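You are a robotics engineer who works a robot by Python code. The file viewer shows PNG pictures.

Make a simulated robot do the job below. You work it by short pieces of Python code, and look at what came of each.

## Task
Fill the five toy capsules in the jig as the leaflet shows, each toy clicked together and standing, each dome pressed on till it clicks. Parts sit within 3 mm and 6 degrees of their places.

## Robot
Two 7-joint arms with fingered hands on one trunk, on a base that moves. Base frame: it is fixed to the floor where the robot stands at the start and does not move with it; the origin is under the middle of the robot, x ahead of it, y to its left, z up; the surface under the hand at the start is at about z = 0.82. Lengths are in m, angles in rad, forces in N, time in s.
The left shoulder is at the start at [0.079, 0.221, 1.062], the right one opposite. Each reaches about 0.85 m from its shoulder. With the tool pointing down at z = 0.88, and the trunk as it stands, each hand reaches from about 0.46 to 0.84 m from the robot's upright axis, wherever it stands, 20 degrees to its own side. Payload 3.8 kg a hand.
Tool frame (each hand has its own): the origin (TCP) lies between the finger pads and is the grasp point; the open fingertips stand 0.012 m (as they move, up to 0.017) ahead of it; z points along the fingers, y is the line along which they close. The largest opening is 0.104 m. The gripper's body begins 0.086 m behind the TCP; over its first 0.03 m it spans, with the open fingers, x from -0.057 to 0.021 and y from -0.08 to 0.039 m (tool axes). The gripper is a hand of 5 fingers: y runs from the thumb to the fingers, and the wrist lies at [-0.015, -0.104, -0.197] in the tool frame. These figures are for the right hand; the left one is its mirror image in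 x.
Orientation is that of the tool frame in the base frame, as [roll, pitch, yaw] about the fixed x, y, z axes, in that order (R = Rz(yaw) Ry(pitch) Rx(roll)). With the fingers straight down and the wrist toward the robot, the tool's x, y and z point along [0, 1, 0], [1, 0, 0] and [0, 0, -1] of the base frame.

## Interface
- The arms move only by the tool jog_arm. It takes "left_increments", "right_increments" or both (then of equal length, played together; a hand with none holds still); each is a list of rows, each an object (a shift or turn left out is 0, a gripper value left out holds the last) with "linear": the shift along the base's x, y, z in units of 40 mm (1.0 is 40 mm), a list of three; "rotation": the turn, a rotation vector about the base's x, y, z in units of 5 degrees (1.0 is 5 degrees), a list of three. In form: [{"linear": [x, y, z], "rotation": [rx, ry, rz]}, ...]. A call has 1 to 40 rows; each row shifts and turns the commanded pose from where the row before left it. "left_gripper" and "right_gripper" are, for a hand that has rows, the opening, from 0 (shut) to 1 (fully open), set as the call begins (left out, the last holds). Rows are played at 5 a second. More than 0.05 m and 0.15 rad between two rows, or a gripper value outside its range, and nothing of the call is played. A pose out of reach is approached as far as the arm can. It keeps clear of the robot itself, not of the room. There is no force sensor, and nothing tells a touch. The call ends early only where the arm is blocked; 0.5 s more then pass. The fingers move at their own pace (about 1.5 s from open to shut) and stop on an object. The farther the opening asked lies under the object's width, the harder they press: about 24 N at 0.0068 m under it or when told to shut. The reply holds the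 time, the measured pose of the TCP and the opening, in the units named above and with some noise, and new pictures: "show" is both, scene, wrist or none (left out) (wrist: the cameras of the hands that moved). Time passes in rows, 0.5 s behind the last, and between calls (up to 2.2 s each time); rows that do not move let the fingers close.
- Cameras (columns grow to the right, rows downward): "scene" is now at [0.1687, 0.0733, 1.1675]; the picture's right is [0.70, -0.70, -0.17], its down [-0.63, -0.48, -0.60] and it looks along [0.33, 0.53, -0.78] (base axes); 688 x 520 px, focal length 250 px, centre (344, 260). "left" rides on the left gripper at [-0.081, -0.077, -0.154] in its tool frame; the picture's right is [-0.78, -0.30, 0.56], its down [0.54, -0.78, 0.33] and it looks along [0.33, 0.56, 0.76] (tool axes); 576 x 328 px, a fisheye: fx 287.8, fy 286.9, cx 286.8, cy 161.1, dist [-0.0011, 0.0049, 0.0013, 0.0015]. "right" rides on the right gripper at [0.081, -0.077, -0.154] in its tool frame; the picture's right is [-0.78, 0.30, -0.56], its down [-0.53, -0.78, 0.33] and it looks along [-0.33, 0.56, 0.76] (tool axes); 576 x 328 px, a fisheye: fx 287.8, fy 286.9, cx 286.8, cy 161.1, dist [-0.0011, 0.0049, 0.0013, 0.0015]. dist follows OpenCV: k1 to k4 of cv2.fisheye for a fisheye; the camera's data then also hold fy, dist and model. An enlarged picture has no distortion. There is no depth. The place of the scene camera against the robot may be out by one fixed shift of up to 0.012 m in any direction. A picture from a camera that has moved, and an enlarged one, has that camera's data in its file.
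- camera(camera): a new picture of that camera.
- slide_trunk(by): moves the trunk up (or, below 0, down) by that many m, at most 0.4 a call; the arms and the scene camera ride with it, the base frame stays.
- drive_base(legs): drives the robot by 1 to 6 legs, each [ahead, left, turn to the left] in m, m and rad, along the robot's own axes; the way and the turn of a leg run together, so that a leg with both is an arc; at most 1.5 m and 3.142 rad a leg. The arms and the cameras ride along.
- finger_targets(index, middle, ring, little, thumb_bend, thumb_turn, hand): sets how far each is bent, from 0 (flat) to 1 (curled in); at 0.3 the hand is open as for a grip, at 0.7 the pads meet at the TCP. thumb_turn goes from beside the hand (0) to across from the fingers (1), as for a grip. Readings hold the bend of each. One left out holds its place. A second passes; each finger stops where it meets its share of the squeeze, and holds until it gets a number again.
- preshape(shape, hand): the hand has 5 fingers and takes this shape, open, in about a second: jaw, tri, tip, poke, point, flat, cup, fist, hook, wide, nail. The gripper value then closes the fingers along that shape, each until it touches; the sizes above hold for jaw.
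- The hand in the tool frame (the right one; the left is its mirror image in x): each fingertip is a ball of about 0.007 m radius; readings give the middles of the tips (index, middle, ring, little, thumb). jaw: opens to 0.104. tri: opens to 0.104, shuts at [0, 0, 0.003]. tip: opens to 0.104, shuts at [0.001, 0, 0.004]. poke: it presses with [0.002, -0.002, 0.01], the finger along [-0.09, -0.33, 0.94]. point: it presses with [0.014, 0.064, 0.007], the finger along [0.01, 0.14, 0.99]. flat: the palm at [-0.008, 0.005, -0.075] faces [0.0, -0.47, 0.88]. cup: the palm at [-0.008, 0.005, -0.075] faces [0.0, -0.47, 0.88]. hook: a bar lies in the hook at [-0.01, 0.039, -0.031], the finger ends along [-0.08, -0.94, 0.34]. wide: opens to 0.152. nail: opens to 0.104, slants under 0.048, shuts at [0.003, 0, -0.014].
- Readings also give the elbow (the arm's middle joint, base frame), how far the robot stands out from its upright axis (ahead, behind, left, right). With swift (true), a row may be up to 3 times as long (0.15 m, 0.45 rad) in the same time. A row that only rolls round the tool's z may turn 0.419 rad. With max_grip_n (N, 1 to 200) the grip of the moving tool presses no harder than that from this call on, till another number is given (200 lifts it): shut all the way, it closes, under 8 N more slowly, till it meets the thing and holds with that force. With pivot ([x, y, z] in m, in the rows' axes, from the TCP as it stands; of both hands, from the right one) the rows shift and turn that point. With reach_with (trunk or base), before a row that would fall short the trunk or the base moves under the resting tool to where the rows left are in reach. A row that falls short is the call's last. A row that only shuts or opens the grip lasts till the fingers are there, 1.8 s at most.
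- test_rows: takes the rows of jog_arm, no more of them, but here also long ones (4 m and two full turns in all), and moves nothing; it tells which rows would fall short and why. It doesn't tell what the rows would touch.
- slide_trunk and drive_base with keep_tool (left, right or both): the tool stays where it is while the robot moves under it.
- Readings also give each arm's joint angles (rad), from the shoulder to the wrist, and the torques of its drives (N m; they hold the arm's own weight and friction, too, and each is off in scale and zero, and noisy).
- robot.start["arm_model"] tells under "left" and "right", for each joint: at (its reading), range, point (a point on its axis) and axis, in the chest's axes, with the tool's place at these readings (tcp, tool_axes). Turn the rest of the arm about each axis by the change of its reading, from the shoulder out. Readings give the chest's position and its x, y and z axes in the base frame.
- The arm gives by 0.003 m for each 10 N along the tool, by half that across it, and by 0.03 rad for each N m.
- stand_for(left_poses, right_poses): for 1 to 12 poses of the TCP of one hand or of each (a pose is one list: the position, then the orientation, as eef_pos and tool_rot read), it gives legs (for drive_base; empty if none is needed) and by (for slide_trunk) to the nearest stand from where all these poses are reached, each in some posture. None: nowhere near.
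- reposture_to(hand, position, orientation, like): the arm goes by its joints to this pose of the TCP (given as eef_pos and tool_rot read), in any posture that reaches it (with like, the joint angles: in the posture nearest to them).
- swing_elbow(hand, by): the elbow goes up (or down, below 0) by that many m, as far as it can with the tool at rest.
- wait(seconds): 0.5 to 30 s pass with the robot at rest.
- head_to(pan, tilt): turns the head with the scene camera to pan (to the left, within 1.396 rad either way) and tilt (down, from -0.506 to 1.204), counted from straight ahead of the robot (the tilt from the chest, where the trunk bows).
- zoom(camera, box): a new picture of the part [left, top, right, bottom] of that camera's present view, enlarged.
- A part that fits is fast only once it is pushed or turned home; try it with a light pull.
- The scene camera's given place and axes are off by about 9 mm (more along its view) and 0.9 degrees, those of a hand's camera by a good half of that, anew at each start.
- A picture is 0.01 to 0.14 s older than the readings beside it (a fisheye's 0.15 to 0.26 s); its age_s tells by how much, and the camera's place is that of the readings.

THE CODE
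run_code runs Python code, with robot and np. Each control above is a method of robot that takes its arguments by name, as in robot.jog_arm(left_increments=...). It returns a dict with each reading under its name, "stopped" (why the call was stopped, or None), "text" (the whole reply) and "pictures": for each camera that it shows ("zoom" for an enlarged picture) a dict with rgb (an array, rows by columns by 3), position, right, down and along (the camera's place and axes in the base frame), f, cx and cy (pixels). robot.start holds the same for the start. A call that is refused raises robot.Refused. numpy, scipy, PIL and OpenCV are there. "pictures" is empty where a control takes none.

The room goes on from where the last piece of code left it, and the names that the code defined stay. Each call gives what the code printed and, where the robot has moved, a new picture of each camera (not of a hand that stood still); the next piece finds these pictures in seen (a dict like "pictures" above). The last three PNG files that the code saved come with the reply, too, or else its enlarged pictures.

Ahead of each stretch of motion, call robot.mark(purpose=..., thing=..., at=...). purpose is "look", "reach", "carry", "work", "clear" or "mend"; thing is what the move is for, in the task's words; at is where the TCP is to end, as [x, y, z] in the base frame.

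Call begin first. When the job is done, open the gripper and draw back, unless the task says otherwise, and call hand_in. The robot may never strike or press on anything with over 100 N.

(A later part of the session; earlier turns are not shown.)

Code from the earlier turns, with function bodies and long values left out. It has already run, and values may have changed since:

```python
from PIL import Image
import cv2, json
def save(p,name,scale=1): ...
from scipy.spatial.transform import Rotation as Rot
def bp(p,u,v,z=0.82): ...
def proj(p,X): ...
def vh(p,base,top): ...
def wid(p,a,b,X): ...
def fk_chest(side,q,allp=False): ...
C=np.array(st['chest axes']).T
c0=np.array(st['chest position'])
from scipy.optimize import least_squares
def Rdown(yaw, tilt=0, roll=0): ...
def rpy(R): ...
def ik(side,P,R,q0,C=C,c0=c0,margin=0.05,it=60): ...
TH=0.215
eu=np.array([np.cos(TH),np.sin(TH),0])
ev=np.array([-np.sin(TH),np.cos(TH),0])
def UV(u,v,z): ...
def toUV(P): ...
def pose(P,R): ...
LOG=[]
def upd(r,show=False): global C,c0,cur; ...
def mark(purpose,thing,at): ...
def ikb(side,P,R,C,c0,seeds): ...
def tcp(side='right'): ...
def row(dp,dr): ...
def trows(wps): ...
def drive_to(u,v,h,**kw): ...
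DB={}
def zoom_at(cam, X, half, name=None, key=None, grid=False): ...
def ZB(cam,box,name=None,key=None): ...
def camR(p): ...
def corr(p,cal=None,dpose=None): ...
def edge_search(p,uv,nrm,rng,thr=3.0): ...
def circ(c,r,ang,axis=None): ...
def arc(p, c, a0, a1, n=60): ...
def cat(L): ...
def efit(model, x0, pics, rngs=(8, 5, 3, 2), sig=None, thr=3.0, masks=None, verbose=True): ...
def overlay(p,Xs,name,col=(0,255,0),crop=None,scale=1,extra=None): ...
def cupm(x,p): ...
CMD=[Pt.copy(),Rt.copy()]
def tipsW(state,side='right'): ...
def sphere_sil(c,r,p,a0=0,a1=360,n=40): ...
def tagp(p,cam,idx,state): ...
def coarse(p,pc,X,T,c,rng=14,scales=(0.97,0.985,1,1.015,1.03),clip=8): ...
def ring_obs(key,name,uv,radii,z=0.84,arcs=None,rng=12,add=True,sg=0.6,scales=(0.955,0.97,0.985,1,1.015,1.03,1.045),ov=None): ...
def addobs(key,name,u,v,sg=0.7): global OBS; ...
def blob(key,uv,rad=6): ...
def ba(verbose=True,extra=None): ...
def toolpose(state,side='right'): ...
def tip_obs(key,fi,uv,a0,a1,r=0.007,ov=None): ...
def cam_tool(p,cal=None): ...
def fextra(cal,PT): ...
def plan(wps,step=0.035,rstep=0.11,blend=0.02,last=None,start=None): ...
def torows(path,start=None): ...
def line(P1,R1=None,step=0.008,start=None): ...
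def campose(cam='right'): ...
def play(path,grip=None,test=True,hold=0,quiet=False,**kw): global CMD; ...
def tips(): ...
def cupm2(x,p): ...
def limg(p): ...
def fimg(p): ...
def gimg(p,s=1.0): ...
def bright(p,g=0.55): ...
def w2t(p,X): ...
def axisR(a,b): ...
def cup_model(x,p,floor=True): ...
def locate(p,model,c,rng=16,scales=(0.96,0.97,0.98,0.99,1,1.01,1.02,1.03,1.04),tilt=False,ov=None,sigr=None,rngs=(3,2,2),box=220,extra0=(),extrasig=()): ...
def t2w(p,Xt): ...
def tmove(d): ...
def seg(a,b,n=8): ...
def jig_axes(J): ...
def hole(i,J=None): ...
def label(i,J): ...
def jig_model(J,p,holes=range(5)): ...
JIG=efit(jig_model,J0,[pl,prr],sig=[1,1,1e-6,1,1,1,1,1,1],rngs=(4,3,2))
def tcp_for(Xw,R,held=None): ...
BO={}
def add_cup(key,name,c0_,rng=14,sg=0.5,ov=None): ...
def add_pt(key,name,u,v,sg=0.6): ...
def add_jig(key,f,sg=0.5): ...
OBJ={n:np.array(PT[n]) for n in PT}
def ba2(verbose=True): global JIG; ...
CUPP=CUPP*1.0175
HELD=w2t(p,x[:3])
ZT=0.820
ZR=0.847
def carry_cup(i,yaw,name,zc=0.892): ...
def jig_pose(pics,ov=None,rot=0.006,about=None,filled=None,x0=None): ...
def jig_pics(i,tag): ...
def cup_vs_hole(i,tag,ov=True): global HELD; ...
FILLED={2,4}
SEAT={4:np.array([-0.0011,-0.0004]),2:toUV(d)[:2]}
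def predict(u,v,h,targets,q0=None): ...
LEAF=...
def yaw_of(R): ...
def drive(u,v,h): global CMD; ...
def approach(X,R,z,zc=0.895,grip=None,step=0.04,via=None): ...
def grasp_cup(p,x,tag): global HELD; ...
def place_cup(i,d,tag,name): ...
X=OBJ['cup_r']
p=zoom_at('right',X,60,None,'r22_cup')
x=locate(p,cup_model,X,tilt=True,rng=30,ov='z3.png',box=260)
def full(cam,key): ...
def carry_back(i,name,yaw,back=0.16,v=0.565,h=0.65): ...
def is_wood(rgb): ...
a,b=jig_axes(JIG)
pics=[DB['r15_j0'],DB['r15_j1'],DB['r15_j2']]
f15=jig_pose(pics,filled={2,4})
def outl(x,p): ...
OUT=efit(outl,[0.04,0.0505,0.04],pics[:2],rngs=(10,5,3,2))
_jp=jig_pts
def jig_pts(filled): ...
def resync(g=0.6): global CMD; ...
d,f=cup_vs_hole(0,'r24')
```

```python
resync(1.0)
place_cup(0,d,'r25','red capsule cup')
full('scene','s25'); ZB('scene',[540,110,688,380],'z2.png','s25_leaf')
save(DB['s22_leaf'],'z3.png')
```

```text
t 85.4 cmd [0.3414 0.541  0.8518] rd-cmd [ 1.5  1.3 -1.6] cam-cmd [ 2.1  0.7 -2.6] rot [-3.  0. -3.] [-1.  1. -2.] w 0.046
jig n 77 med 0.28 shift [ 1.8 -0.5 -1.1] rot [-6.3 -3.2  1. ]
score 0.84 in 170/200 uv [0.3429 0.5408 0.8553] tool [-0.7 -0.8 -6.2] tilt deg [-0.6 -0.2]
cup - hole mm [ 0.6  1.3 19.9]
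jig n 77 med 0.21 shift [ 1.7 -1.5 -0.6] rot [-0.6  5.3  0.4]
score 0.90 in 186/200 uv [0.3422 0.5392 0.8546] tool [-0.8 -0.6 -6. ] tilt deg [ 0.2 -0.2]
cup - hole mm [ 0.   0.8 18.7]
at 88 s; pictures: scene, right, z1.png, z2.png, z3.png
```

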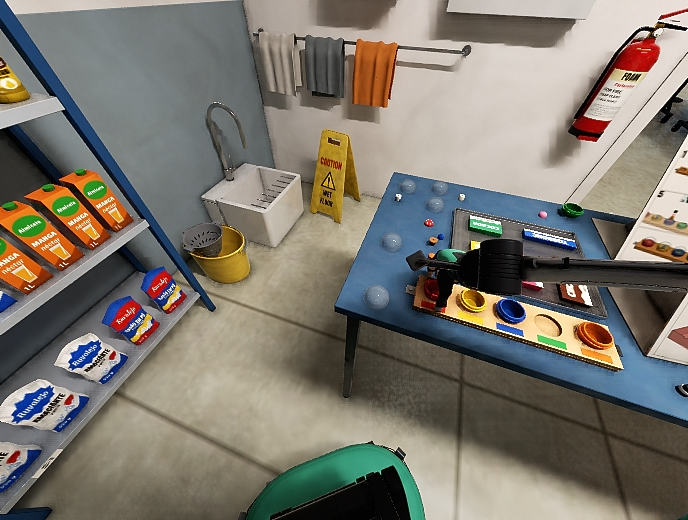

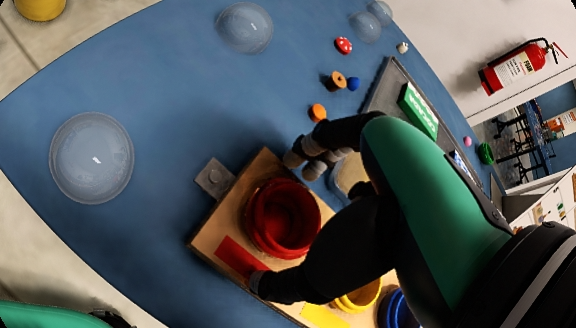

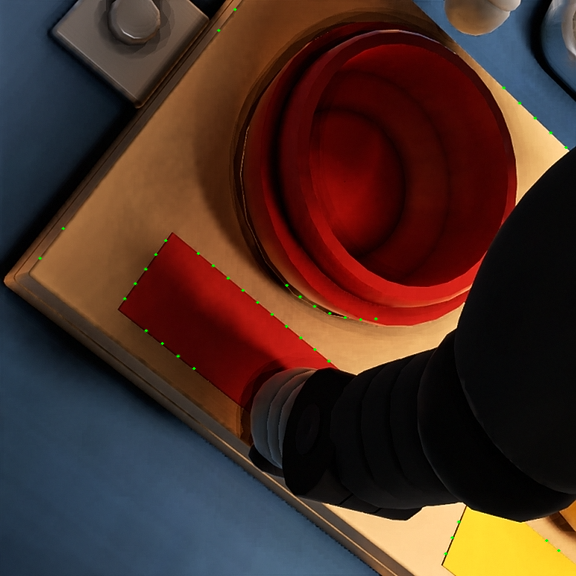

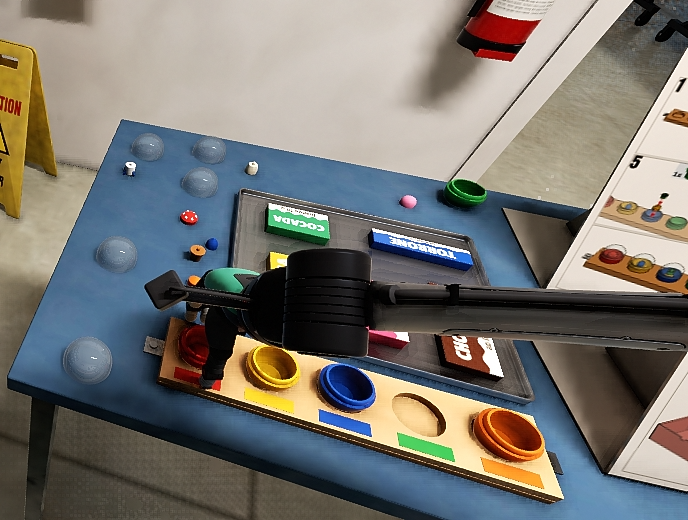

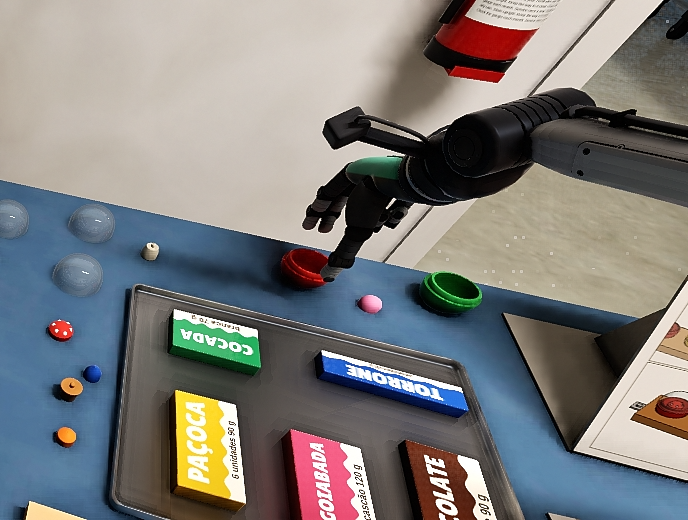

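```python
pc=corr(DB['s22_leaf']); print(toUV(bp(pc,503,312,0.822)),toUV(bp(pc,570,451,0.822)),'pink',toUV(bp(pc,370,304,0.827)))
x=locate(DB['s22_green'],cup_model,UV(0.80,0.18,ZR),rng=30,ov='z1.png',box=120); Xg=bp(corr(DB['s22_green']),*proj(corr(DB['s22_green']),x[:3])[0],ZR); print(toUV(Xg))
# overlay the leaflet edges that I assume
pp=DB['s25_leaf']; overlay(pp,np.vstack(LEAF),'z2.png')
q=predict(-0.01,0.565,TH+0.65,[(UV(.6,.35,.895),Rdown(TH-0.1)),(np.r_[Xg[:2],0.88],Rdown(TH-0.35)),(np.r_[Xg[:2],0.84],Rdown(TH-0.35)),(UV(.6,.35,.895),Rdown(TH-0.1)),(UV(.51,.33,.895),Rdown(TH+0.0))])
q=predict(-0.005,0.57,TH+0.7,[(UV(.6,.35,.895),Rdown(TH-0.1)),(np.r_[Xg[:2],0.88],Rdown(TH-0.35)),(np.r_[Xg[:2],0.84],Rdown(TH-0.35)),(UV(.6,.35,.895),Rdown(TH-0.1)),(UV(.52,.33,.895),Rdown(TH+0.0))])
```

```text
[0.8054 0.1175 0.822 ] [0.6143 0.118  0.822 ] pink [0.7583 0.2624 0.827 ]
score 0.99 in 172/200 uv [0.8056 0.1765 0.8427]
[0.7991 0.1808 0.847 ]
[0.6   0.35  0.895] q [ 1.2   1.95 -1.53  2.11  0.82 -0.86  1.32] e 0.0000 elbow [0.272 0.145 1.229] leaflet dist 0.151
[0.799 0.181 0.88 ] q [ 1.22  1.45 -1.47  0.86  1.4  -0.7   0.59] e 0.0001 elbow [0.379 0.222 1.166] leaflet dist 0.075
[0.799 0.181 0.84 ] q [ 1.14  1.37 -1.5   0.76  1.48 -0.61  0.57] e 0.0001 elbow [0.388 0.236 1.15 ] leaflet dist 0.076
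[0.6   0.35  0.895] q [ 1.18  1.95 -1.51  2.11  0.82 -0.85  1.33] e 0.0000 elbow [0.272 0.145 1.231] leaflet dist 0.069
[0.51  0.33  0.895] q [ 1.15  2.25 -1.64  2.39  0.68 -0.7   1.34] e 0.0000 elbow [0.195 0.132 1.268] leaflet dist 0.152
[0.6   0.35  0.895] q [ 1.17  2.05 -1.55  2.15  0.81 -0.8   1.35] e 0.0000 elbow [0.272 0.156 1.244] leaflet dist 0.151
[0.799 0.181 0.88 ] q [ 1.17  1.55 -1.49  0.92  1.46 -0.66  0.6 ] e 0.0001 elbow [0.383 0.224 1.177] leaflet dist 0.081
[0.799 0.181 0.84 ] q [ 1.1   1.48 -1.54  0.83  1.54 -0.56  0.58] e 0.0001 elbow [0.393 0.237 1.162] leaflet dist 0.081
[0.6   0.35  0.895] q [ 1.14  2.06 -1.53  2.15  0.81 -0.79  1.36] e 0.0000 elbow [0.273 0.157 1.247] leaflet dist 0.076
[0.52  0.33  0.895] q [ 1.13  2.32 -1.66  2.38  0.67 -0.63  1.35] e 0.0000 elbow [0.203 0.149 1.281] leaflet dist 0.158
at 88 s; pictures: z1.png, z2.png
```

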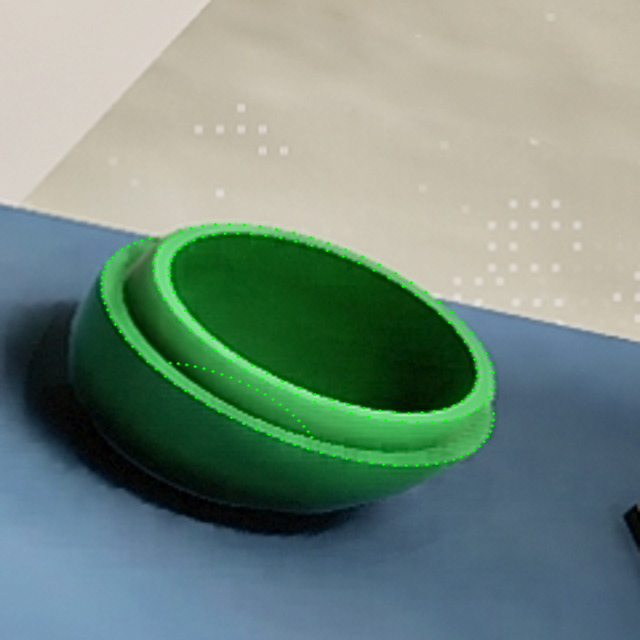

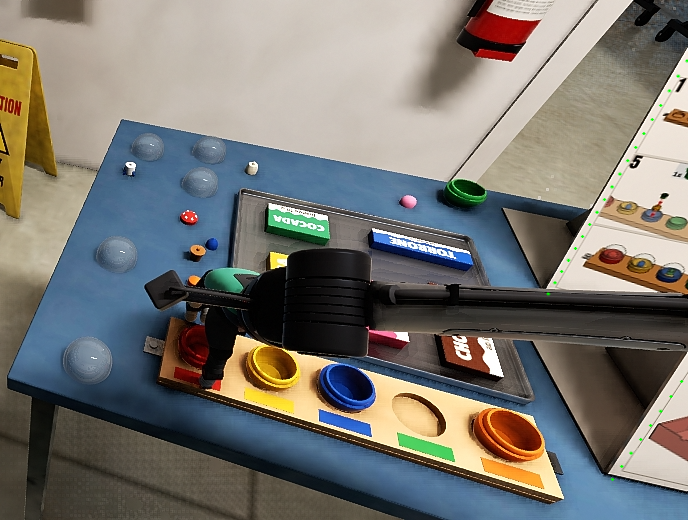

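```python
LEAF=[np.vstack([np.linspace(UV(.341,.147,.82),UV(.486,.15,1.09),20),np.linspace(UV(.486,.15,1.09),UV(.486,-.25,1.09),30)]),np.linspace(UV(.614,.118,.82),UV(.762,.118,1.085),20)]
for s in LOG:
    if 74<s['time_s']<77: print(s['time_s'],toUV(s['right_elbow']),s['right_joint angles'])
def clearance():
    _,_,pts,_=fk_chest('right',cur['right_joint angles'],True); pts=pts@C.T+c0
    E=np.vstack([np.linspace(pts[1],pts[3],12),np.linspace(pts[3],pts[5],14)])
    print('elbow',toUV(pts[3]),'wrist',toUV(pts[5]),'axis-to-leaflet',[round(np.linalg.norm(E[:,None]-L[None],axis=2).min(),3) for L in LEAF])
resync(1.0)
play(plan([(CMD[0]+[0,0,0.028],CMD[1]),(np.r_[CMD[0][:2],0.897]+eu*0.03-ev*0.02,CMD[1])],step=0.03),quiet=True)
mark('reach','green capsule cup',[Xg[0],Xg[1],0.841])
drive(-0.005,0.585,0.70); resync(1.0); clearance()
q=predict(*toUV([*cur['robot x, y, heading'][:2],0])[:2],cur['robot x, y, heading'][2],[(UV(.70,.30,.897),Rdown(TH-0.2)),(np.r_[Xg[:2],0.88],Rdown(TH-0.35)),(np.r_[Xg[:2],0.84],Rdown(TH-0.35))])
```

```text
74.8 [0.3772 0.2348 1.1647] [1.293, 1.415, -1.52, 1.117, 1.326, -0.668, 0.539]
76.5 [0.3854 0.242  1.1601] [1.321, 1.363, -1.641, 1.049, 1.372, -0.588, 0.545]
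STOPPED stopped in leg 1: the robot was blocked (the scanner: something stands in the base's way); the commanded pose is now the measured one
base uv [-0.0094  0.5879] head 0.693 tcp [0.5278 0.5634 0.8972]
t 95.3 z 0.8972 chest [-0.1368, 0.567, 1.1956] elbow [0.3562 0.2166 1.1912]
elbow [0.3528 0.2179 1.1917] wrist [0.4318 0.5224 1.094 ] axis-to-leaflet [np.float64(0.181), np.float64(0.418)]
[0.7   0.3   0.897] q [ 1.21  1.84 -1.51  1.65  1.07 -0.75  1.04] e 0.0000 elbow [0.312 0.189 1.216] leaflet dist 0.121
[0.799 0.181 0.88 ] q [ 1.22  1.48 -1.53  0.77  1.56 -0.66  0.46] e 0.0001 elbow [0.383 0.25  1.169] leaflet dist 0.091
[0.799 0.181 0.84 ] q [ 1.12  1.4  -1.56  0.66  1.69 -0.57  0.41] e 0.0001 elbow [0.393 0.266 1.151] leaflet dist 0.092
at 95 s; pictures: scene, right, left
```

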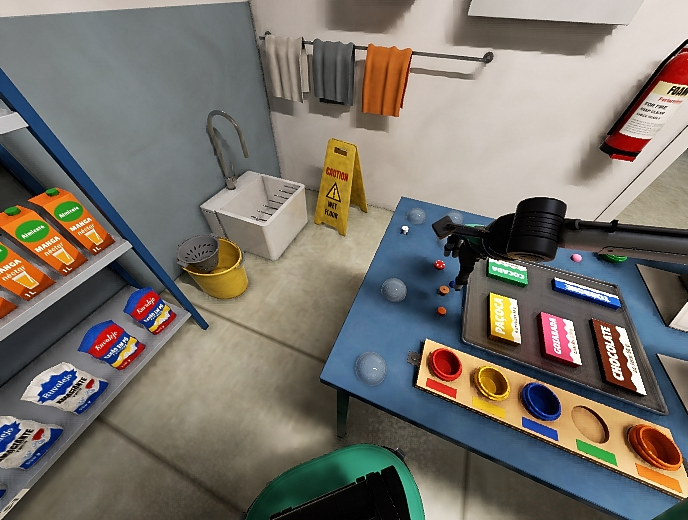

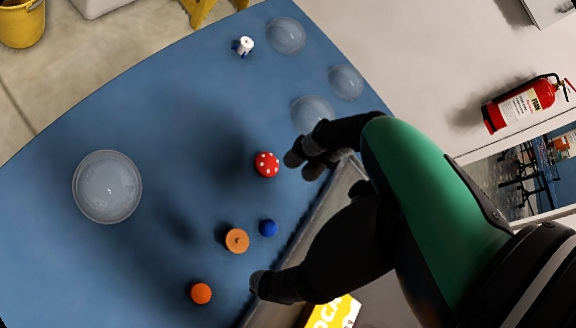

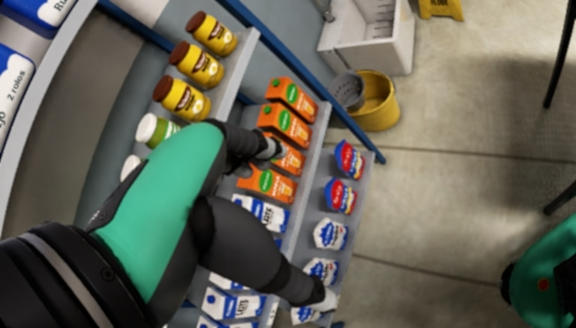

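```python
for n,(u,v) in dict(cap=(0.597,0.585),nose=(0.545,0.545),cake=(0.52,0.56),otop=(0.46,0.555),rocket=(0.688,0.692),dome1=(0.465,0.665)).items(): zoom_at('right',UV(u,v,0.828),48,None,'r26_'+n)
zoom_at('scene',UV(0.53,0.56,0.83),43,None,'s26_toys')
Rg=Rdown(TH-0.35)
path=plan([(UV(.70,.30,.897),Rdown(TH-0.2)),(np.r_[Xg[:2],0.89]+ev*0.02-eu*0.015,Rg),(np.r_[Xg[:2],0.874],Rg)],step=0.035)+[(np.r_[Xg[:2],0.870],Rg)]
play(path,hold=1); clearance()
p=zoom_at('right',Xg,60,None,'r27_cup'); x=locate(p,cup_model,Xg,tilt=True,rng=30,ov='z1.png',box=260)
zoom_at('right',UV(0.76,0.262,0.828),48,'z2.png','r27_pink');
```

```text
t 99.9 cmd [0.7991 0.1808 0.87  ] rd-cmd [ 1.  -1.4  1. ] cam-cmd [ 1.  -1.5  0.9] rot [-3.  1. -6.] [-5.  1. -6.] w 0.0761
elbow [0.3871 0.2557 1.1628] wrist [0.6981 0.2012 1.0691] axis-to-leaflet [np.float64(0.095), np.float64(0.096)]
score 0.85 in 184/200 uv [0.8028 0.176  0.8475] tool [-2.   3.7 23.4] tilt deg [ 0.1 -0.2]
at 100 s; pictures: scene, right, z1.png, z2.png
```

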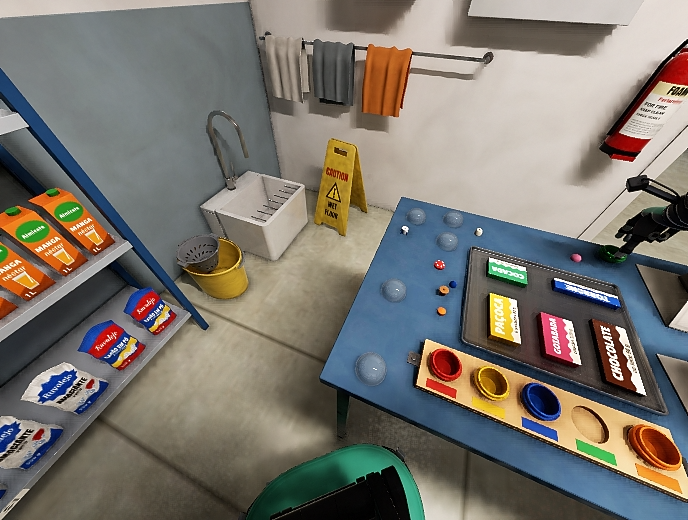

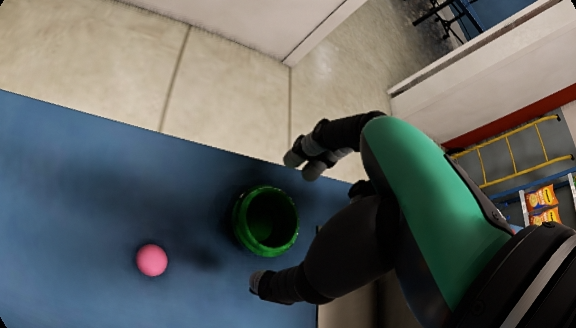

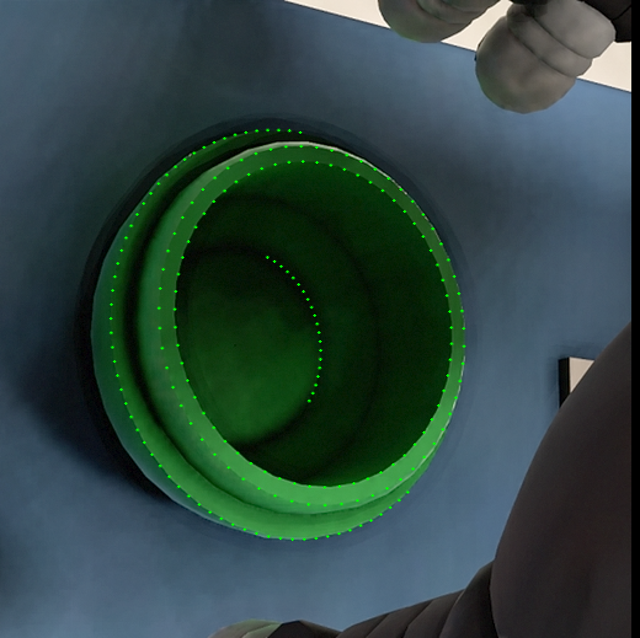

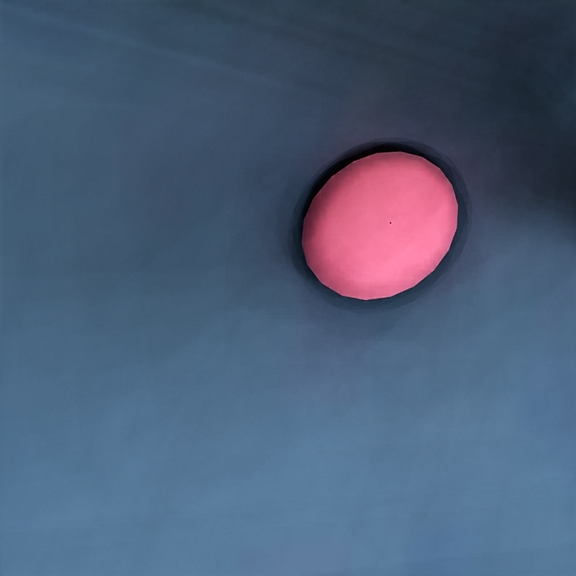

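```python
OBJ['cup_g']=x[:3].copy(); BO[('r27_cup','cup_g')]=(CUPP,proj(corr(p),x[:3]+CUPP),0.5)
resync(0.7)
grasp_cup(p,x,'r28'); clearance()
H=hole(3); mark('carry','green capsule cup',H+[0,0,0.013]); Rp=Rdown(TH+0.1)
path=plan([(CMD[0]+[0,0,0.03],CMD[1]),(np.r_[CMD[0][:2],0.892]-eu*0.02+ev*0.025,CMD[1]),(UV(.70,.29,.892),Rdown(TH-0.2)),(UV(.525,.33,.892),Rp)],step=0.033)
play(path,quiet=True); assert cur['right_grip_width']>0.04
drive(-0.19,0.575,0.693); resync(1.0); assert cur['right_grip_width']>0.04
Pp=tcp_for(H+[0,0,0.019+0.012],Rp)
play(plan([(Pp+[0,0,0.003],Rp)],step=0.015)+[(Pp,Rp)],hold=1)
d,f=cup_vs_hole(3,'r29')
```

```text
t 101.2 cmd [0.8045 0.1761 0.8408] rd-cmd [ 0.2  1.6 -0.3] cam-cmd [-0.5  1.6 -1. ] rot [-4.  1. -6.] [-4.  2. -6.] w 0.0761
score 0.81 in 169/200 uv [0.8012 0.1756 0.8461] tool [-2.9 -1.9 -6.4]
t 102.9 cmd [0.8045 0.1761 0.8408] rd-cmd [0.3 1.5 0. ] cam-cmd [-0.3  1.5 -0.7] rot [-4.  1. -6.] [-4.  1. -6.] w 0.0496
tips [[8.7, 28.7, 4.3], [-8.7, 28.3, 4.3], [0.3, -36.4, 2.8]] bend [0.53, 0.53, 0.95, 0.96, 0.48, 1.0]
score 0.78 in 159/200 uv [0.8002 0.1761 0.8473] tool [-2.8 -3.2 -7.2] tilt deg [-1.1 -0.6]
elbow [0.3993 0.277  1.1419] wrist [0.7025 0.2001 1.0391] axis-to-leaflet [np.float64(0.103), np.float64(0.087)]
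base uv [-0.1866  0.5757] head 0.693 tcp [0.3474 0.3196 0.8911]
t 108.3 z 0.8911 chest [-0.3096, 0.5182, 1.1945] elbow [0.0105 0.1441 1.2669]
t 109.7 cmd [0.3433 0.318  0.8603] rd-cmd [-1.1 -0.9 -0.6] cam-cmd [-0.5 -1.7 -1.7] rot [ 3.  1. -4.] [ 1.  3. -5.] w 0.043
jig n 225 med 0.25 shift [ 0.7 -1.9 -1.3] rot [-1.6  7.6 -0.2]
score 0.72 in 163/200 uv [0.3401 0.3125 0.866 ] tool [-3.6 -3.2 -7.4] tilt deg [2.2 1.3]
cup - hole mm [-1.1 -0.5 30.8]
at 110 s; pictures: scene, right, left, z1.png, z2.png
```

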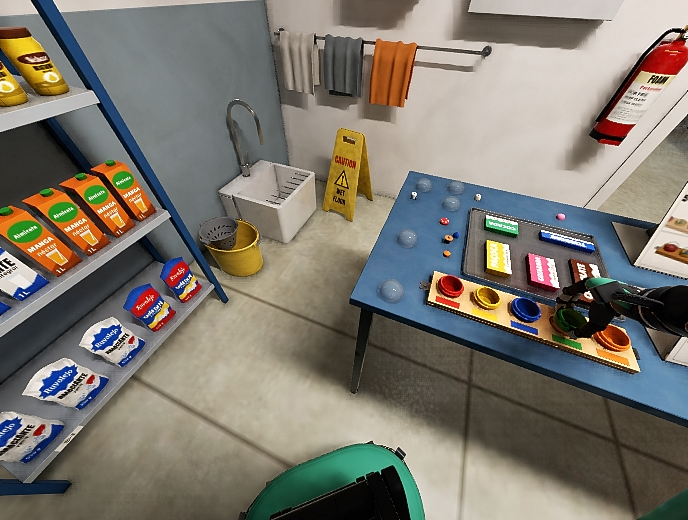

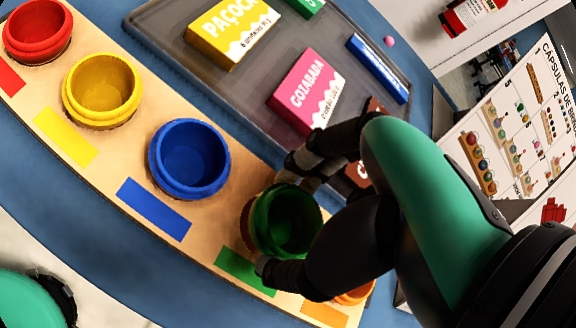

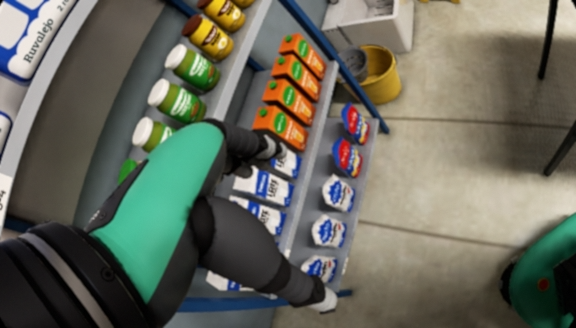

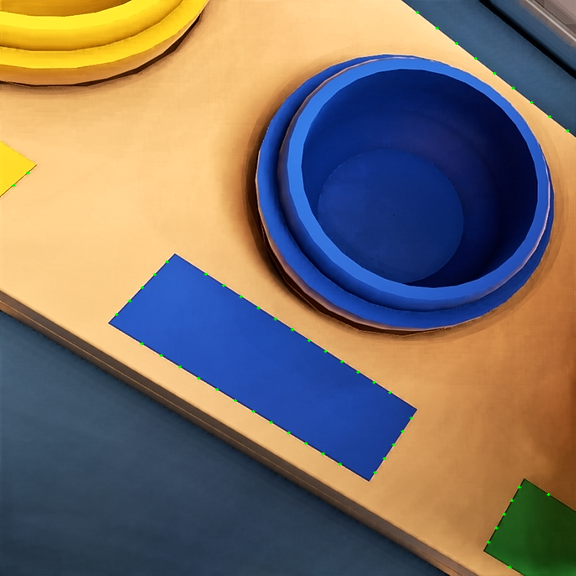

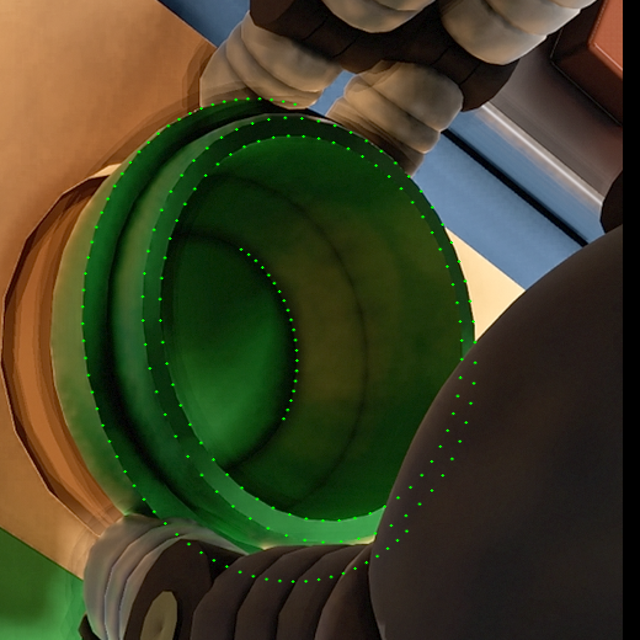

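```python
def cup_vs_hole(i,tag,ov=True):
    global HELD
    f=jig_pose(jig_pics(i,tag),about=hole(i),ov='z1.png' if ov else None)
    p=zoom_at('right',tcp()[0],60,None,tag+'_held'); x=locate(p,cup_model,t2w(p,HELD),tilt=True,rng=24,rngs=(5,3,2,2),ov='z2.png' if ov else None,box=260); HELD=w2t(p,x[:3])
    d=x[:3]-f(hole(i)); d[:2]-=0.025*axisR(*x[3:5])[:2,2]; print('cup foot - hole mm',(toUV(d)*1e3).round(1)); return d,f
d,f=cup_vs_hole(3,'r29',ov=False)
place_cup(3,d,'r30','green capsule cup'); print(SEAT)
```

```text
jig n 226 med 0.26 shift [ 0.7 -1.9 -1.3] rot [-1.6  7.6 -0.2]
score 0.72 in 165/200 uv [0.3401 0.3125 0.866 ] tool [-3.6 -3.1 -7.4] tilt deg [2.2 1.2]
cup foot - hole mm [-1.4  0.6 30.8]
t 110.8 cmd [0.3447 0.3175 0.8494] rd-cmd [-0.5  1.2 -1. ] cam-cmd [-0.   0.9 -0.1] rot [ 5.  0. -4.] [ 2.  0. -6.] w 0.043
jig n 205 med 0.28 shift [1.2 0.  0.7] rot [-0.9  5.3  0.4]
score 0.73 in 167/200 uv [0.3419 0.3144 0.8568] tool [-3.6 -3.2 -7.4] tilt deg [2.3 1.2]
cup foot - hole mm [-0.1  0.6 19.5]
jig n 198 med 0.29 shift [1.2 0.  0.6] rot [0.1 5.8 0.8]
score 0.88 in 182/200 uv [0.3415 0.3146 0.8558] tool [-3.4 -3.5 -6.8] tilt deg [ 0.2 -0.1]
cup foot - hole mm [-0.2 -0.4 18.7]
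{4: array([-0.0011, -0.0004]), 2: array([0.0006, 0.    ]), 1: array([-0.0011,  0.0001]), 0: array([0.    , 0.0008]), 3: array([-0.0002, -0.0004])}
at 113 s; pictures: scene, right, z1.png, z2.png
```

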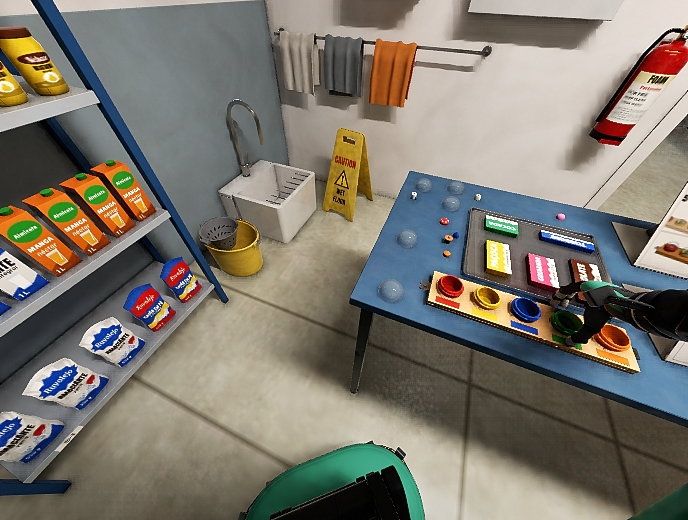

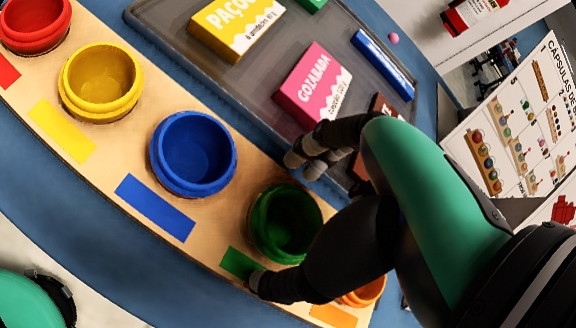

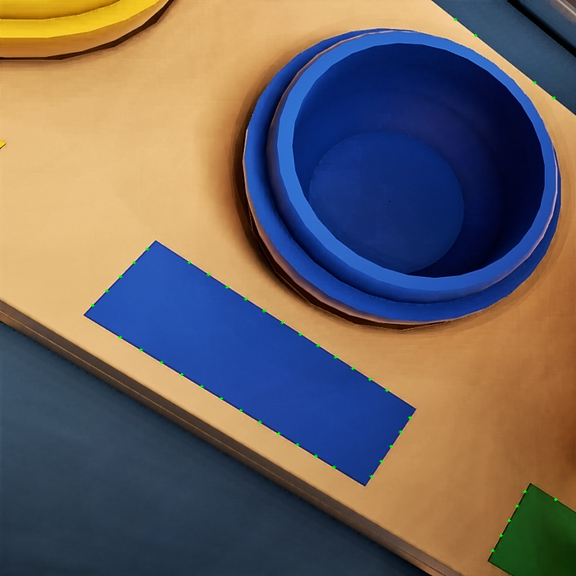

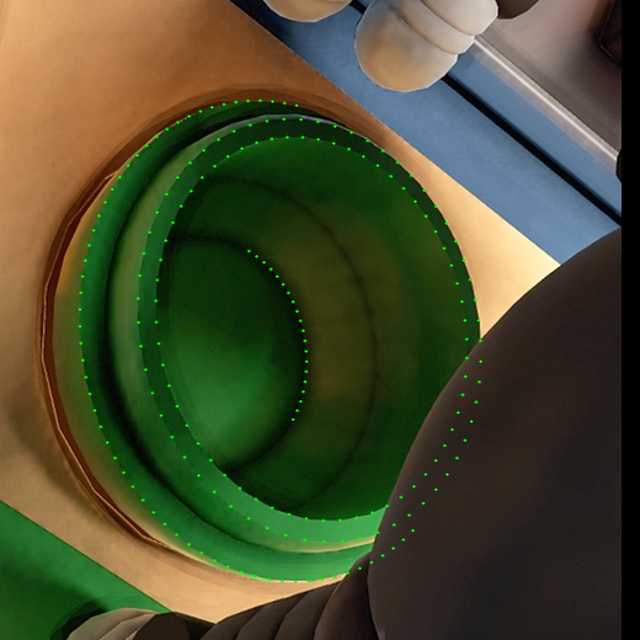

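```python
def tile(p,X,box=110,size=330,g=0.75,Xs=None):
    u,v=proj(corr(p),X)[0]; im=overlay(bright(p,g),Xs,None,crop=(u-box,v-box,u+box,v+box),scale=size/(2*box)); return cv2.resize(im,(size,size))
def sheet(tiles,name,cols=3):
    while len(tiles)%cols: tiles.append(np.zeros_like(tiles[0]))
    Image.fromarray(np.vstack([np.hstack(tiles[i:i+cols]) for i in range(0,len(tiles),cols)])).save(name)
POS={'cap':UV(0.597,0.585,ZT),'nose':UV(0.545,0.545,ZT),'cake':UV(0.52,0.56,ZT),'otop':UV(0.46,0.555,ZT),'rocket':UV(0.688,0.692,ZT),'stem':UV(0.765,0.50,ZT),'pink':UV(0.76,0.262,ZT),'black':UV(0.295,0.095,ZT),'crown':UV(0.30,-0.005,ZT),'pine':UV(0.282,-0.068,ZT)}
up=np.array([0,0,0.008])
sheet([tile(DB[k],POS[n]+up,150) for k,n in (('r26_cap','cap'),('r26_nose','nose'),('r26_cake','cake'),('r26_otop','otop'),('r13_rocket','rocket'),('r22_stem','stem'),('r18_stem','stem'),('r13_nose','nose'),('r26_rocket','rocket'))],'z1.png')
zoom_at('right',POS['pink']+up,48,None,'r30_pink'); zoom_at('right',POS['otop']+up,48,None,'r30_otop')
zoom_at('scene',POS['nose'],43,None,'s30_toys')
sheet([tile(DB[k],POS[n]+up,60) for k,n in (('s26_toys','cap'),('s26_toys','nose'),('s26_toys','otop'),('s30_toys','cap'),('s30_toys','nose'),('s30_toys','otop'),('r30_pink','pink'),('s3_right','black'),('s3_right','crown'),('s3_right','pine'),('r4_far','stem'),('r5_left','cap'))],'z2.png',4)
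```

```text
at 113 s; pictures: z1.png, z2.png
```

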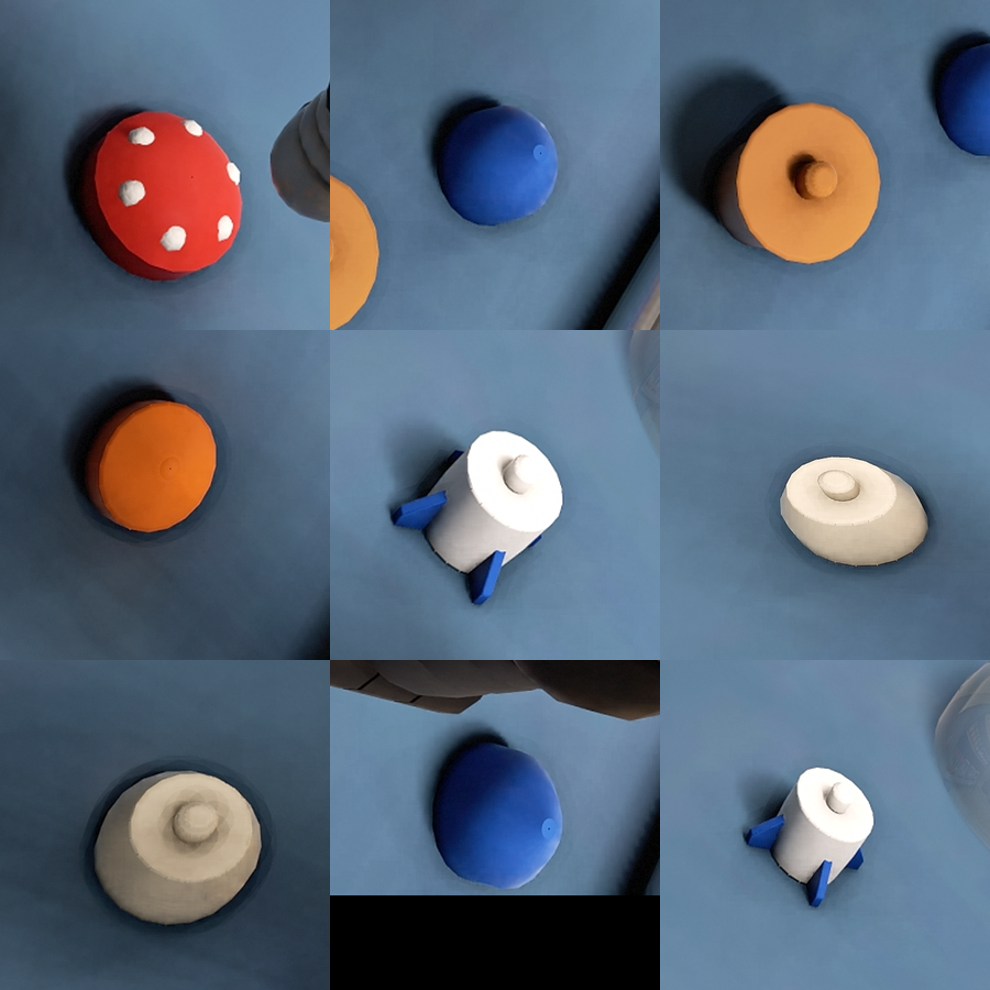

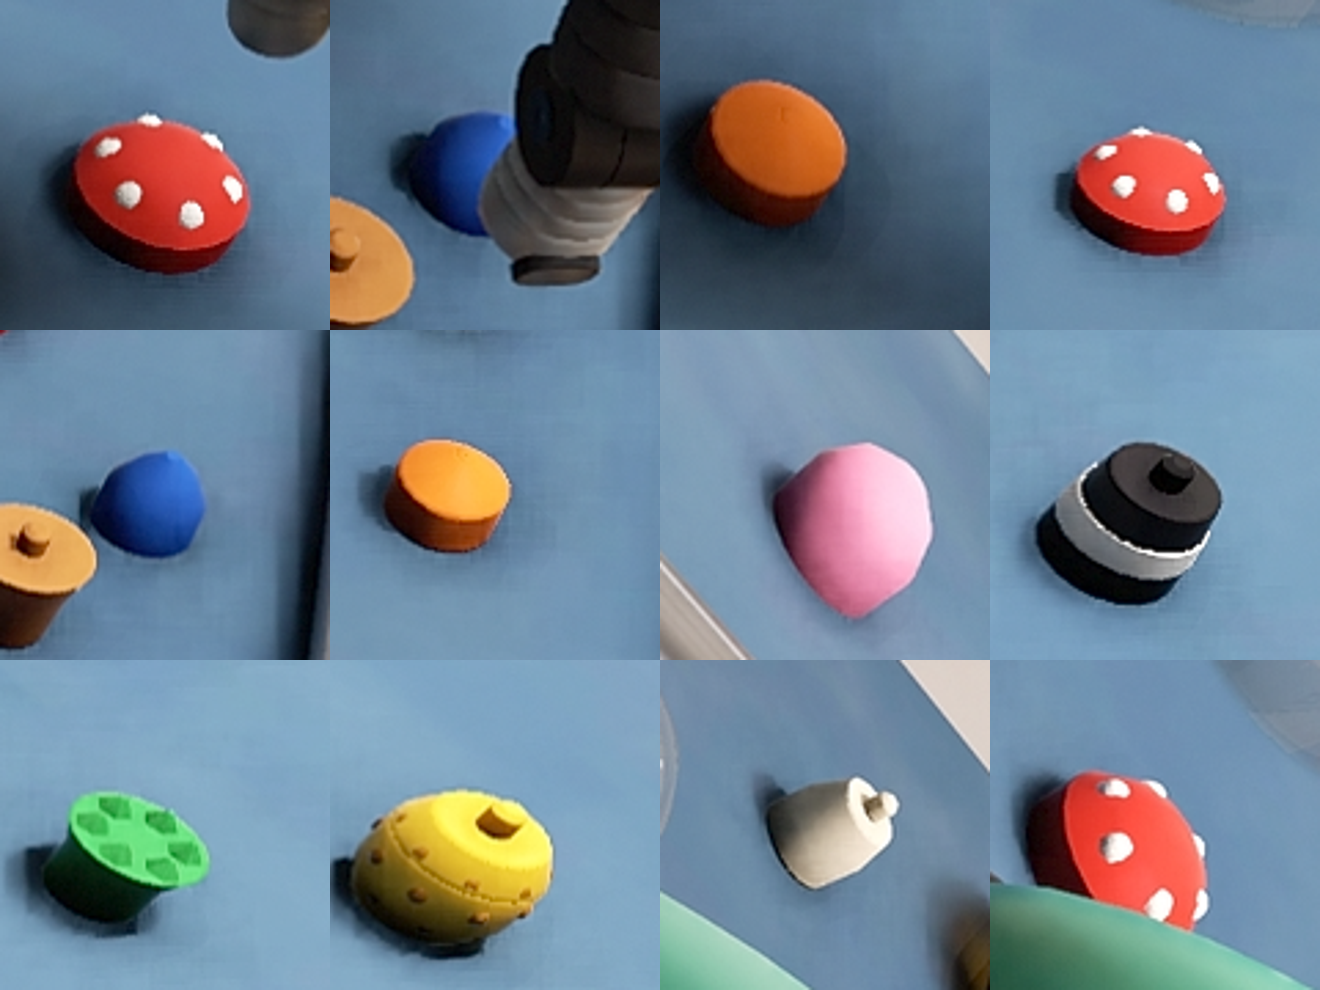

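```python
def rev_outline(c,prof,p,A=None,rings=(),nseg=4,narc=14,skip_bottom=False):
    """outline of a convex solid of revolution; prof [(r,z)] bottom to top; rings: extra visible edges (r,z,a0,a1,n)"""
    c=np.array(c,float); A=np.eye(3) if A is None else A; cam=A.T@(np.array(p['position'])-c); rho=np.hypot(*cam[:2]); a0=np.arctan2(cam[1],cam[0]); zc=cam[2]
    prof=np.array(prof,float); phis=[0.0]
    for (r0,z0),(r1,z1) in zip(prof[:-1],prof[1:]):
        nr,nz=z1-z0,r0-r1; phis.append(np.arccos(np.clip((r0-nz*(zc-z0)/max(nr,1e-6))/rho,-1,1)))
    phis.append(np.pi); X=[];T=[]
    for k,(r,z) in enumerate(prof):
        lo,hi=phis[k],max(phis[k],phis[k+1]); n=narc if k in (0,len(prof)-1) else max(3,narc//2)
        if k==0 and skip_bottom: continue
        a=lo+(hi-lo)*(np.arange(n)+0.5)/n
        for s in (1,-1):
            x,t=circ([0,0,z],r,a0+s*a); X.append(x);T.append(t); 
    for k,((r0,z0),(r1,z1)) in enumerate(zip(prof[:-1],prof[1:])):
        for s in (1,-1):
            a=a0+s*phis[k+1]; e=np.array([np.cos(a),np.sin(a),0]); x,t=seg(e*r0+[0,0,z0],e*r1+[0,0,z1],nseg); X.append(x);T.append(t)
    for r,z,b0,b1,n in rings:
        x,t=circ([0,0,z],r,a0+np.radians(np.linspace(b0,b1,n))); X.append(x);T.append(t)
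    return np.vstack(X)@A.T+c,np.vstack(T)@A.T
def onsil(c,prof,p,X,A=None):
    """which model points really lie on the outline (convex hull of the projection)"""
    from scipy.spatial import ConvexHull
    S=np.vstack([circ([0,0,z],r,np.linspace(0,6.283,48))[0] for r,z in prof]); S=S@(np.eye(3) if A is None else A).T+c
    h=ConvexHull(proj(p,S)); return (proj(p,X)@h.equations[:,:2].T+h.equations[:,2]).max(1)>-0.7
SH={ # name: (parameters mm, profile function, rings function)
'cap':([12.5,5.5,9.0,9.5,4.5,11.5],lambda s:[(s[0],0),(s[0],s[1]),(s[2],s[3]),(s[4],s[5])],lambda s:[(s[0],s[1],-80,80,24)]),
'nose':([9,4,6.5,9.5,1.2,14.5],lambda s:[(s[0],0),(s[0],s[1]),(s[2],s[3]),(s[4],s[5])],lambda s:[]),
'otop':([9,7,1.5,11.5],lambda s:[(s[0],0),(s[0],s[1]),(s[2],s[3])],lambda s:[(s[0],s[1],-80,80,24)]),
'pink':([10.8,4,9,9,4.5,12.5],lambda s:[(s[0],0),(s[0],s[1]),(s[2],s[3]),(s[4],s[5])],lambda s:[]),
'cake':([8.3,10.5,15],lambda s:[(s[0],0),(s[1],s[2])],lambda s:[(s[1],s[2],-90,90,24)]),
'rocket':([8.7,15.5],lambda s:[(s[0],0),(s[0],s[1])],lambda s:[(s[0],s[1],-90,90,24)]),
'stem':([9,9,5,6.8,14.5],lambda s:[(s[0],0),(s[1],s[2]),(s[3],s[4])],lambda s:[(s[3],s[4],-80,80,24)]),
'black':([10,8,14.5],lambda s:[(s[0],0),(s[1],s[2])],lambda s:[(s[1],s[2],-80,80,24)]),
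}
SHP={n:np.array(v[0])*1e-3 for n,v in SH.items()}
def toy_model(n,s=None):
    def m(x,p):
        ss=SHP[n] if s is None else s; A=axisR(*x[3:5]) if len(x)>3 else None
        return rev_outline(x[:3],SH[n][1](ss),p,A,SH[n][2](ss))
    return m
def toy_vis(n,x,pc,s=None):
    ss=SHP[n] if s is None else s; A=axisR(*x[3:5]) if len(x)>3 else None
    X,T=toy_model(n,ss)(x,pc); ok=onsil(x[:3],SH[n][1](ss),pc,X,A); nr=sum(r[4] for r in SH[n][2](ss))
    if nr: ok[-nr:]=True
    uv=proj(pc,X); D=np.linalg.norm(uv[:,None]-uv[None],axis=2); D[np.triu_indices(len(uv))]=99; ok&=~((D<1.5)&ok[None,:]).any(1)
    return ok
def fit_shape(n,keys,rng=25,sg=0.0012):
    pics=[DB[k] for k in keys]; pcs=[corr(p) for p in pics]; cs=[]
    for p,pc in zip(pics,pcs):
        c=POS[n].copy(); X,T=toy_model(n)(c,pc); ok=toy_vis(n,c,pc); sc,cu,s=coarse(p,pc,X[ok],T[ok],c,int(rng*0.2/np.linalg.norm(c-pc['position'])*2.2)+6,(1.0,),clip=15); cs.append(bp(pc,*cu,ZT)[:2])
    s0=SHP[n].copy(); ns=len(s0); x=np.r_[s0,np.ravel(cs)]
    for r_ in (5,4,3,2,2):
        obs=[]
        for j,(p,pc) in enumerate(zip(pics,pcs)):
            c=np.r_[x[ns+2*j:ns+2*j+2],ZT]; X,T=toy_model(n,x[:ns])(c,pc); uv=proj(pc,X); t=proj(pc,X+1e-4*T)-uv; t/=np.linalg.norm(t,axis=1)[:,None]+1e-12; nn=np.c_[-t[:,1],t[:,0]]
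            m,ok,_=edge_search(p,uv,nn,r_,4); obs.append((m,nn,ok&toy_vis(n,c,pc,x[:ns])))
        def res(x): return np.concatenate([((proj(pc,toy_model(n,x[:ns])(np.r_[x[ns+2*j:ns+2*j+2],ZT],pc)[0])-m)*nn).sum(1)[ok] for j,(pc,(m,nn,ok)) in enumerate(zip(pcs,obs))]+[(x[:ns]-s0)/sg])
        x=least_squares(res,x,loss='cauchy',f_scale=0.8,x_scale=1e-3).x
    SHP[n]=x[:ns].copy(); C_=x[ns:].reshape(-1,2); POS[n]=np.r_[np.median(C_,0),ZT]
    print(n,(SHP[n]*1e3).round(1),'med',np.median(np.abs(res(x))).round(2),'pos',toUV(POS[n])[:2],'spread',(np.abs(C_-POS[n][:2]).max(1)*1e3).round(1))
    return [tile(p,np.r_[c,ZT]+up,0.019*pc['f']/np.linalg.norm(np.r_[c,ZT]-pc['position'])/np.dot(pc['along'],(np.r_[c,ZT]-pc['position'])/np.linalg.norm(np.r_[c,ZT]-pc['position']))**1.5,260,Xs=toy_model(n)(np.r_[c,ZT],pc)[0][o[2]]) for p,pc,c,o in zip(pics,pcs,C_,obs)]
POS.update(cap=UV(.594,.582,ZT),nose=UV(.546,.541,ZT),cake=UV(.52,.56,ZT),otop=UV(.463,.554,ZT),stem=UV(.762,.50,ZT),black=UV(.296,.094,ZT))
tl=fit_shape('cap',['r26_cap','s26_toys','s30_toys','r5_left'])+fit_shape('stem',['r18_stem','r22_stem','r4_far','s18_far'])+fit_shape('nose',['r26_nose','r13_nose','s30_toys','s12_toys'])+fit_shape('rocket',['r13_rocket','r26_rocket','r4_left','s12_toys'])
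sheet(tl,'z1.png',4)
tl=fit_shape('otop',['r26_otop','r30_otop','s26_toys','s30_toys'])+fit_shape('pink',['r27_pink','r30_pink','s2_far','s22_green'])+fit_shape('cake',['r26_cake','s30_toys','s12_toys','s18_toys'])
sheet(tl,'z2.png',4)
```

```text
cap [12.7  5.5  8.1 10.3  4.8 11.9] med 0.31 pos [0.5949 0.5841] spread [2.1 0.7 0.9 3.4]
stem [ 9.3  9.4  7.2  7.1 14.1] med 0.24 pos [0.7655 0.4976] spread [0.5 1.6 1.9 2.8]
nose [ 8.3  5.6  5.8 11.   1.4 14.8] med 0.28 pos [0.5475 0.5431] spread [0.1 0.4 3.  0.4]
rocket [ 8.6 14.7] med 0.41 pos [0.6878 0.6924] spread [1.2 0.7 1.6 0.7]
otop [ 8.4  7.7  1.5 11.5] med 0.21 pos [0.4613 0.5599] spread [     1.4 168950.5      1.3      1.5]
code65:62: RuntimeWarning: invalid value encountered in scalar power
  return [tile(p,np.r_[c,ZT]+up,0.019*pc['f']/np.linalg.norm(np.r_[c,ZT]-pc['position'])/np.dot(pc['along'],(np.r_[c,ZT]-pc['position'])/np.linalg.norm(np.r_[c,ZT]-pc['position']))**1.5,260,Xs=toy_model(n)(np.r_[c,ZT],pc)[0][o[2]]) for p,pc,c,o in zip(pics,pcs,C_,obs)]
Traceback (most recent call last):
  File "code65", line 66, in <module>
    tl=fit_shape('otop',['r26_otop','r30_otop','s26_toys','s30_toys'])+fit_shape('pink',['r27_pink','r30_pink','s2_far','s22_green'])+fit_shape('cake',['r26_cake','s30_toys','s12_toys','s18_toys'])
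       ~~~~~~~~~^^^^^^^^^^^^^^^^^^^^^^^^^^^^^^^^^^^^^^^^^^^^^^^^^^^^^^
  File "code65", line 62, in fit_shape
    return [tile(p,np.r_[c,ZT]+up,0.019*pc['f']/np.linalg.norm(np.r_[c,ZT]-pc['position'])/np.dot(pc['along'],(np.r_[c,ZT]-pc['position'])/np.linalg.norm(np.r_[c,ZT]-pc['position']))**1.5,260,Xs=toy_model(n)(np.r_[c,ZT],pc)[0][o[2]]) for p,pc,c,o in zip(pics,pcs,C_,obs)]
            ~~~~^^^^^^^^^^^^^^^^^^^^^^^^^^^^^^^^^^^^^^^^^^^^^^^^^^^^^^^^^^^^^^^^^^^^^^^^^^^^^^^^^^^^^^^^^^^^^^^^^^^^^^^^^^^^^^^^^^^^^^^^^^^^^^^^^^^^^^^^^^^^^^^^^^^^^^^^^^^^^^^^^^^^^^^^^^^^^^^^^^^^^^^^^^^^^^^^^^^^^^^^^^^^^^^^^^^^^^^^^
  File "code64", line 3, in tile
    u,v=proj(corr(p),X)[0]; im=overlay(bright(p,g),Xs,None,crop=(u-box,v-box,u+box,v+box),scale=size/(2*box)); return cv2.resize(im,(size,size))
                               ~~~~~~~^^^^^^^^^^^^^^^^^^^^^^^^^^^^^^^^^^^^^^^^^^^^^^^^^^^^^^^^^^^^^^^^^^^^^^^
  File "code20", line 57, in overlay
    if crop is not None: x0,y0=int(crop[0]),int(crop[1]); im=im.crop([int(c) for c in crop])
                               ~~~^^^^^^^^^
ValueError: cannot convert float NaN to integer
at 113 s; pictures: z1.png
```

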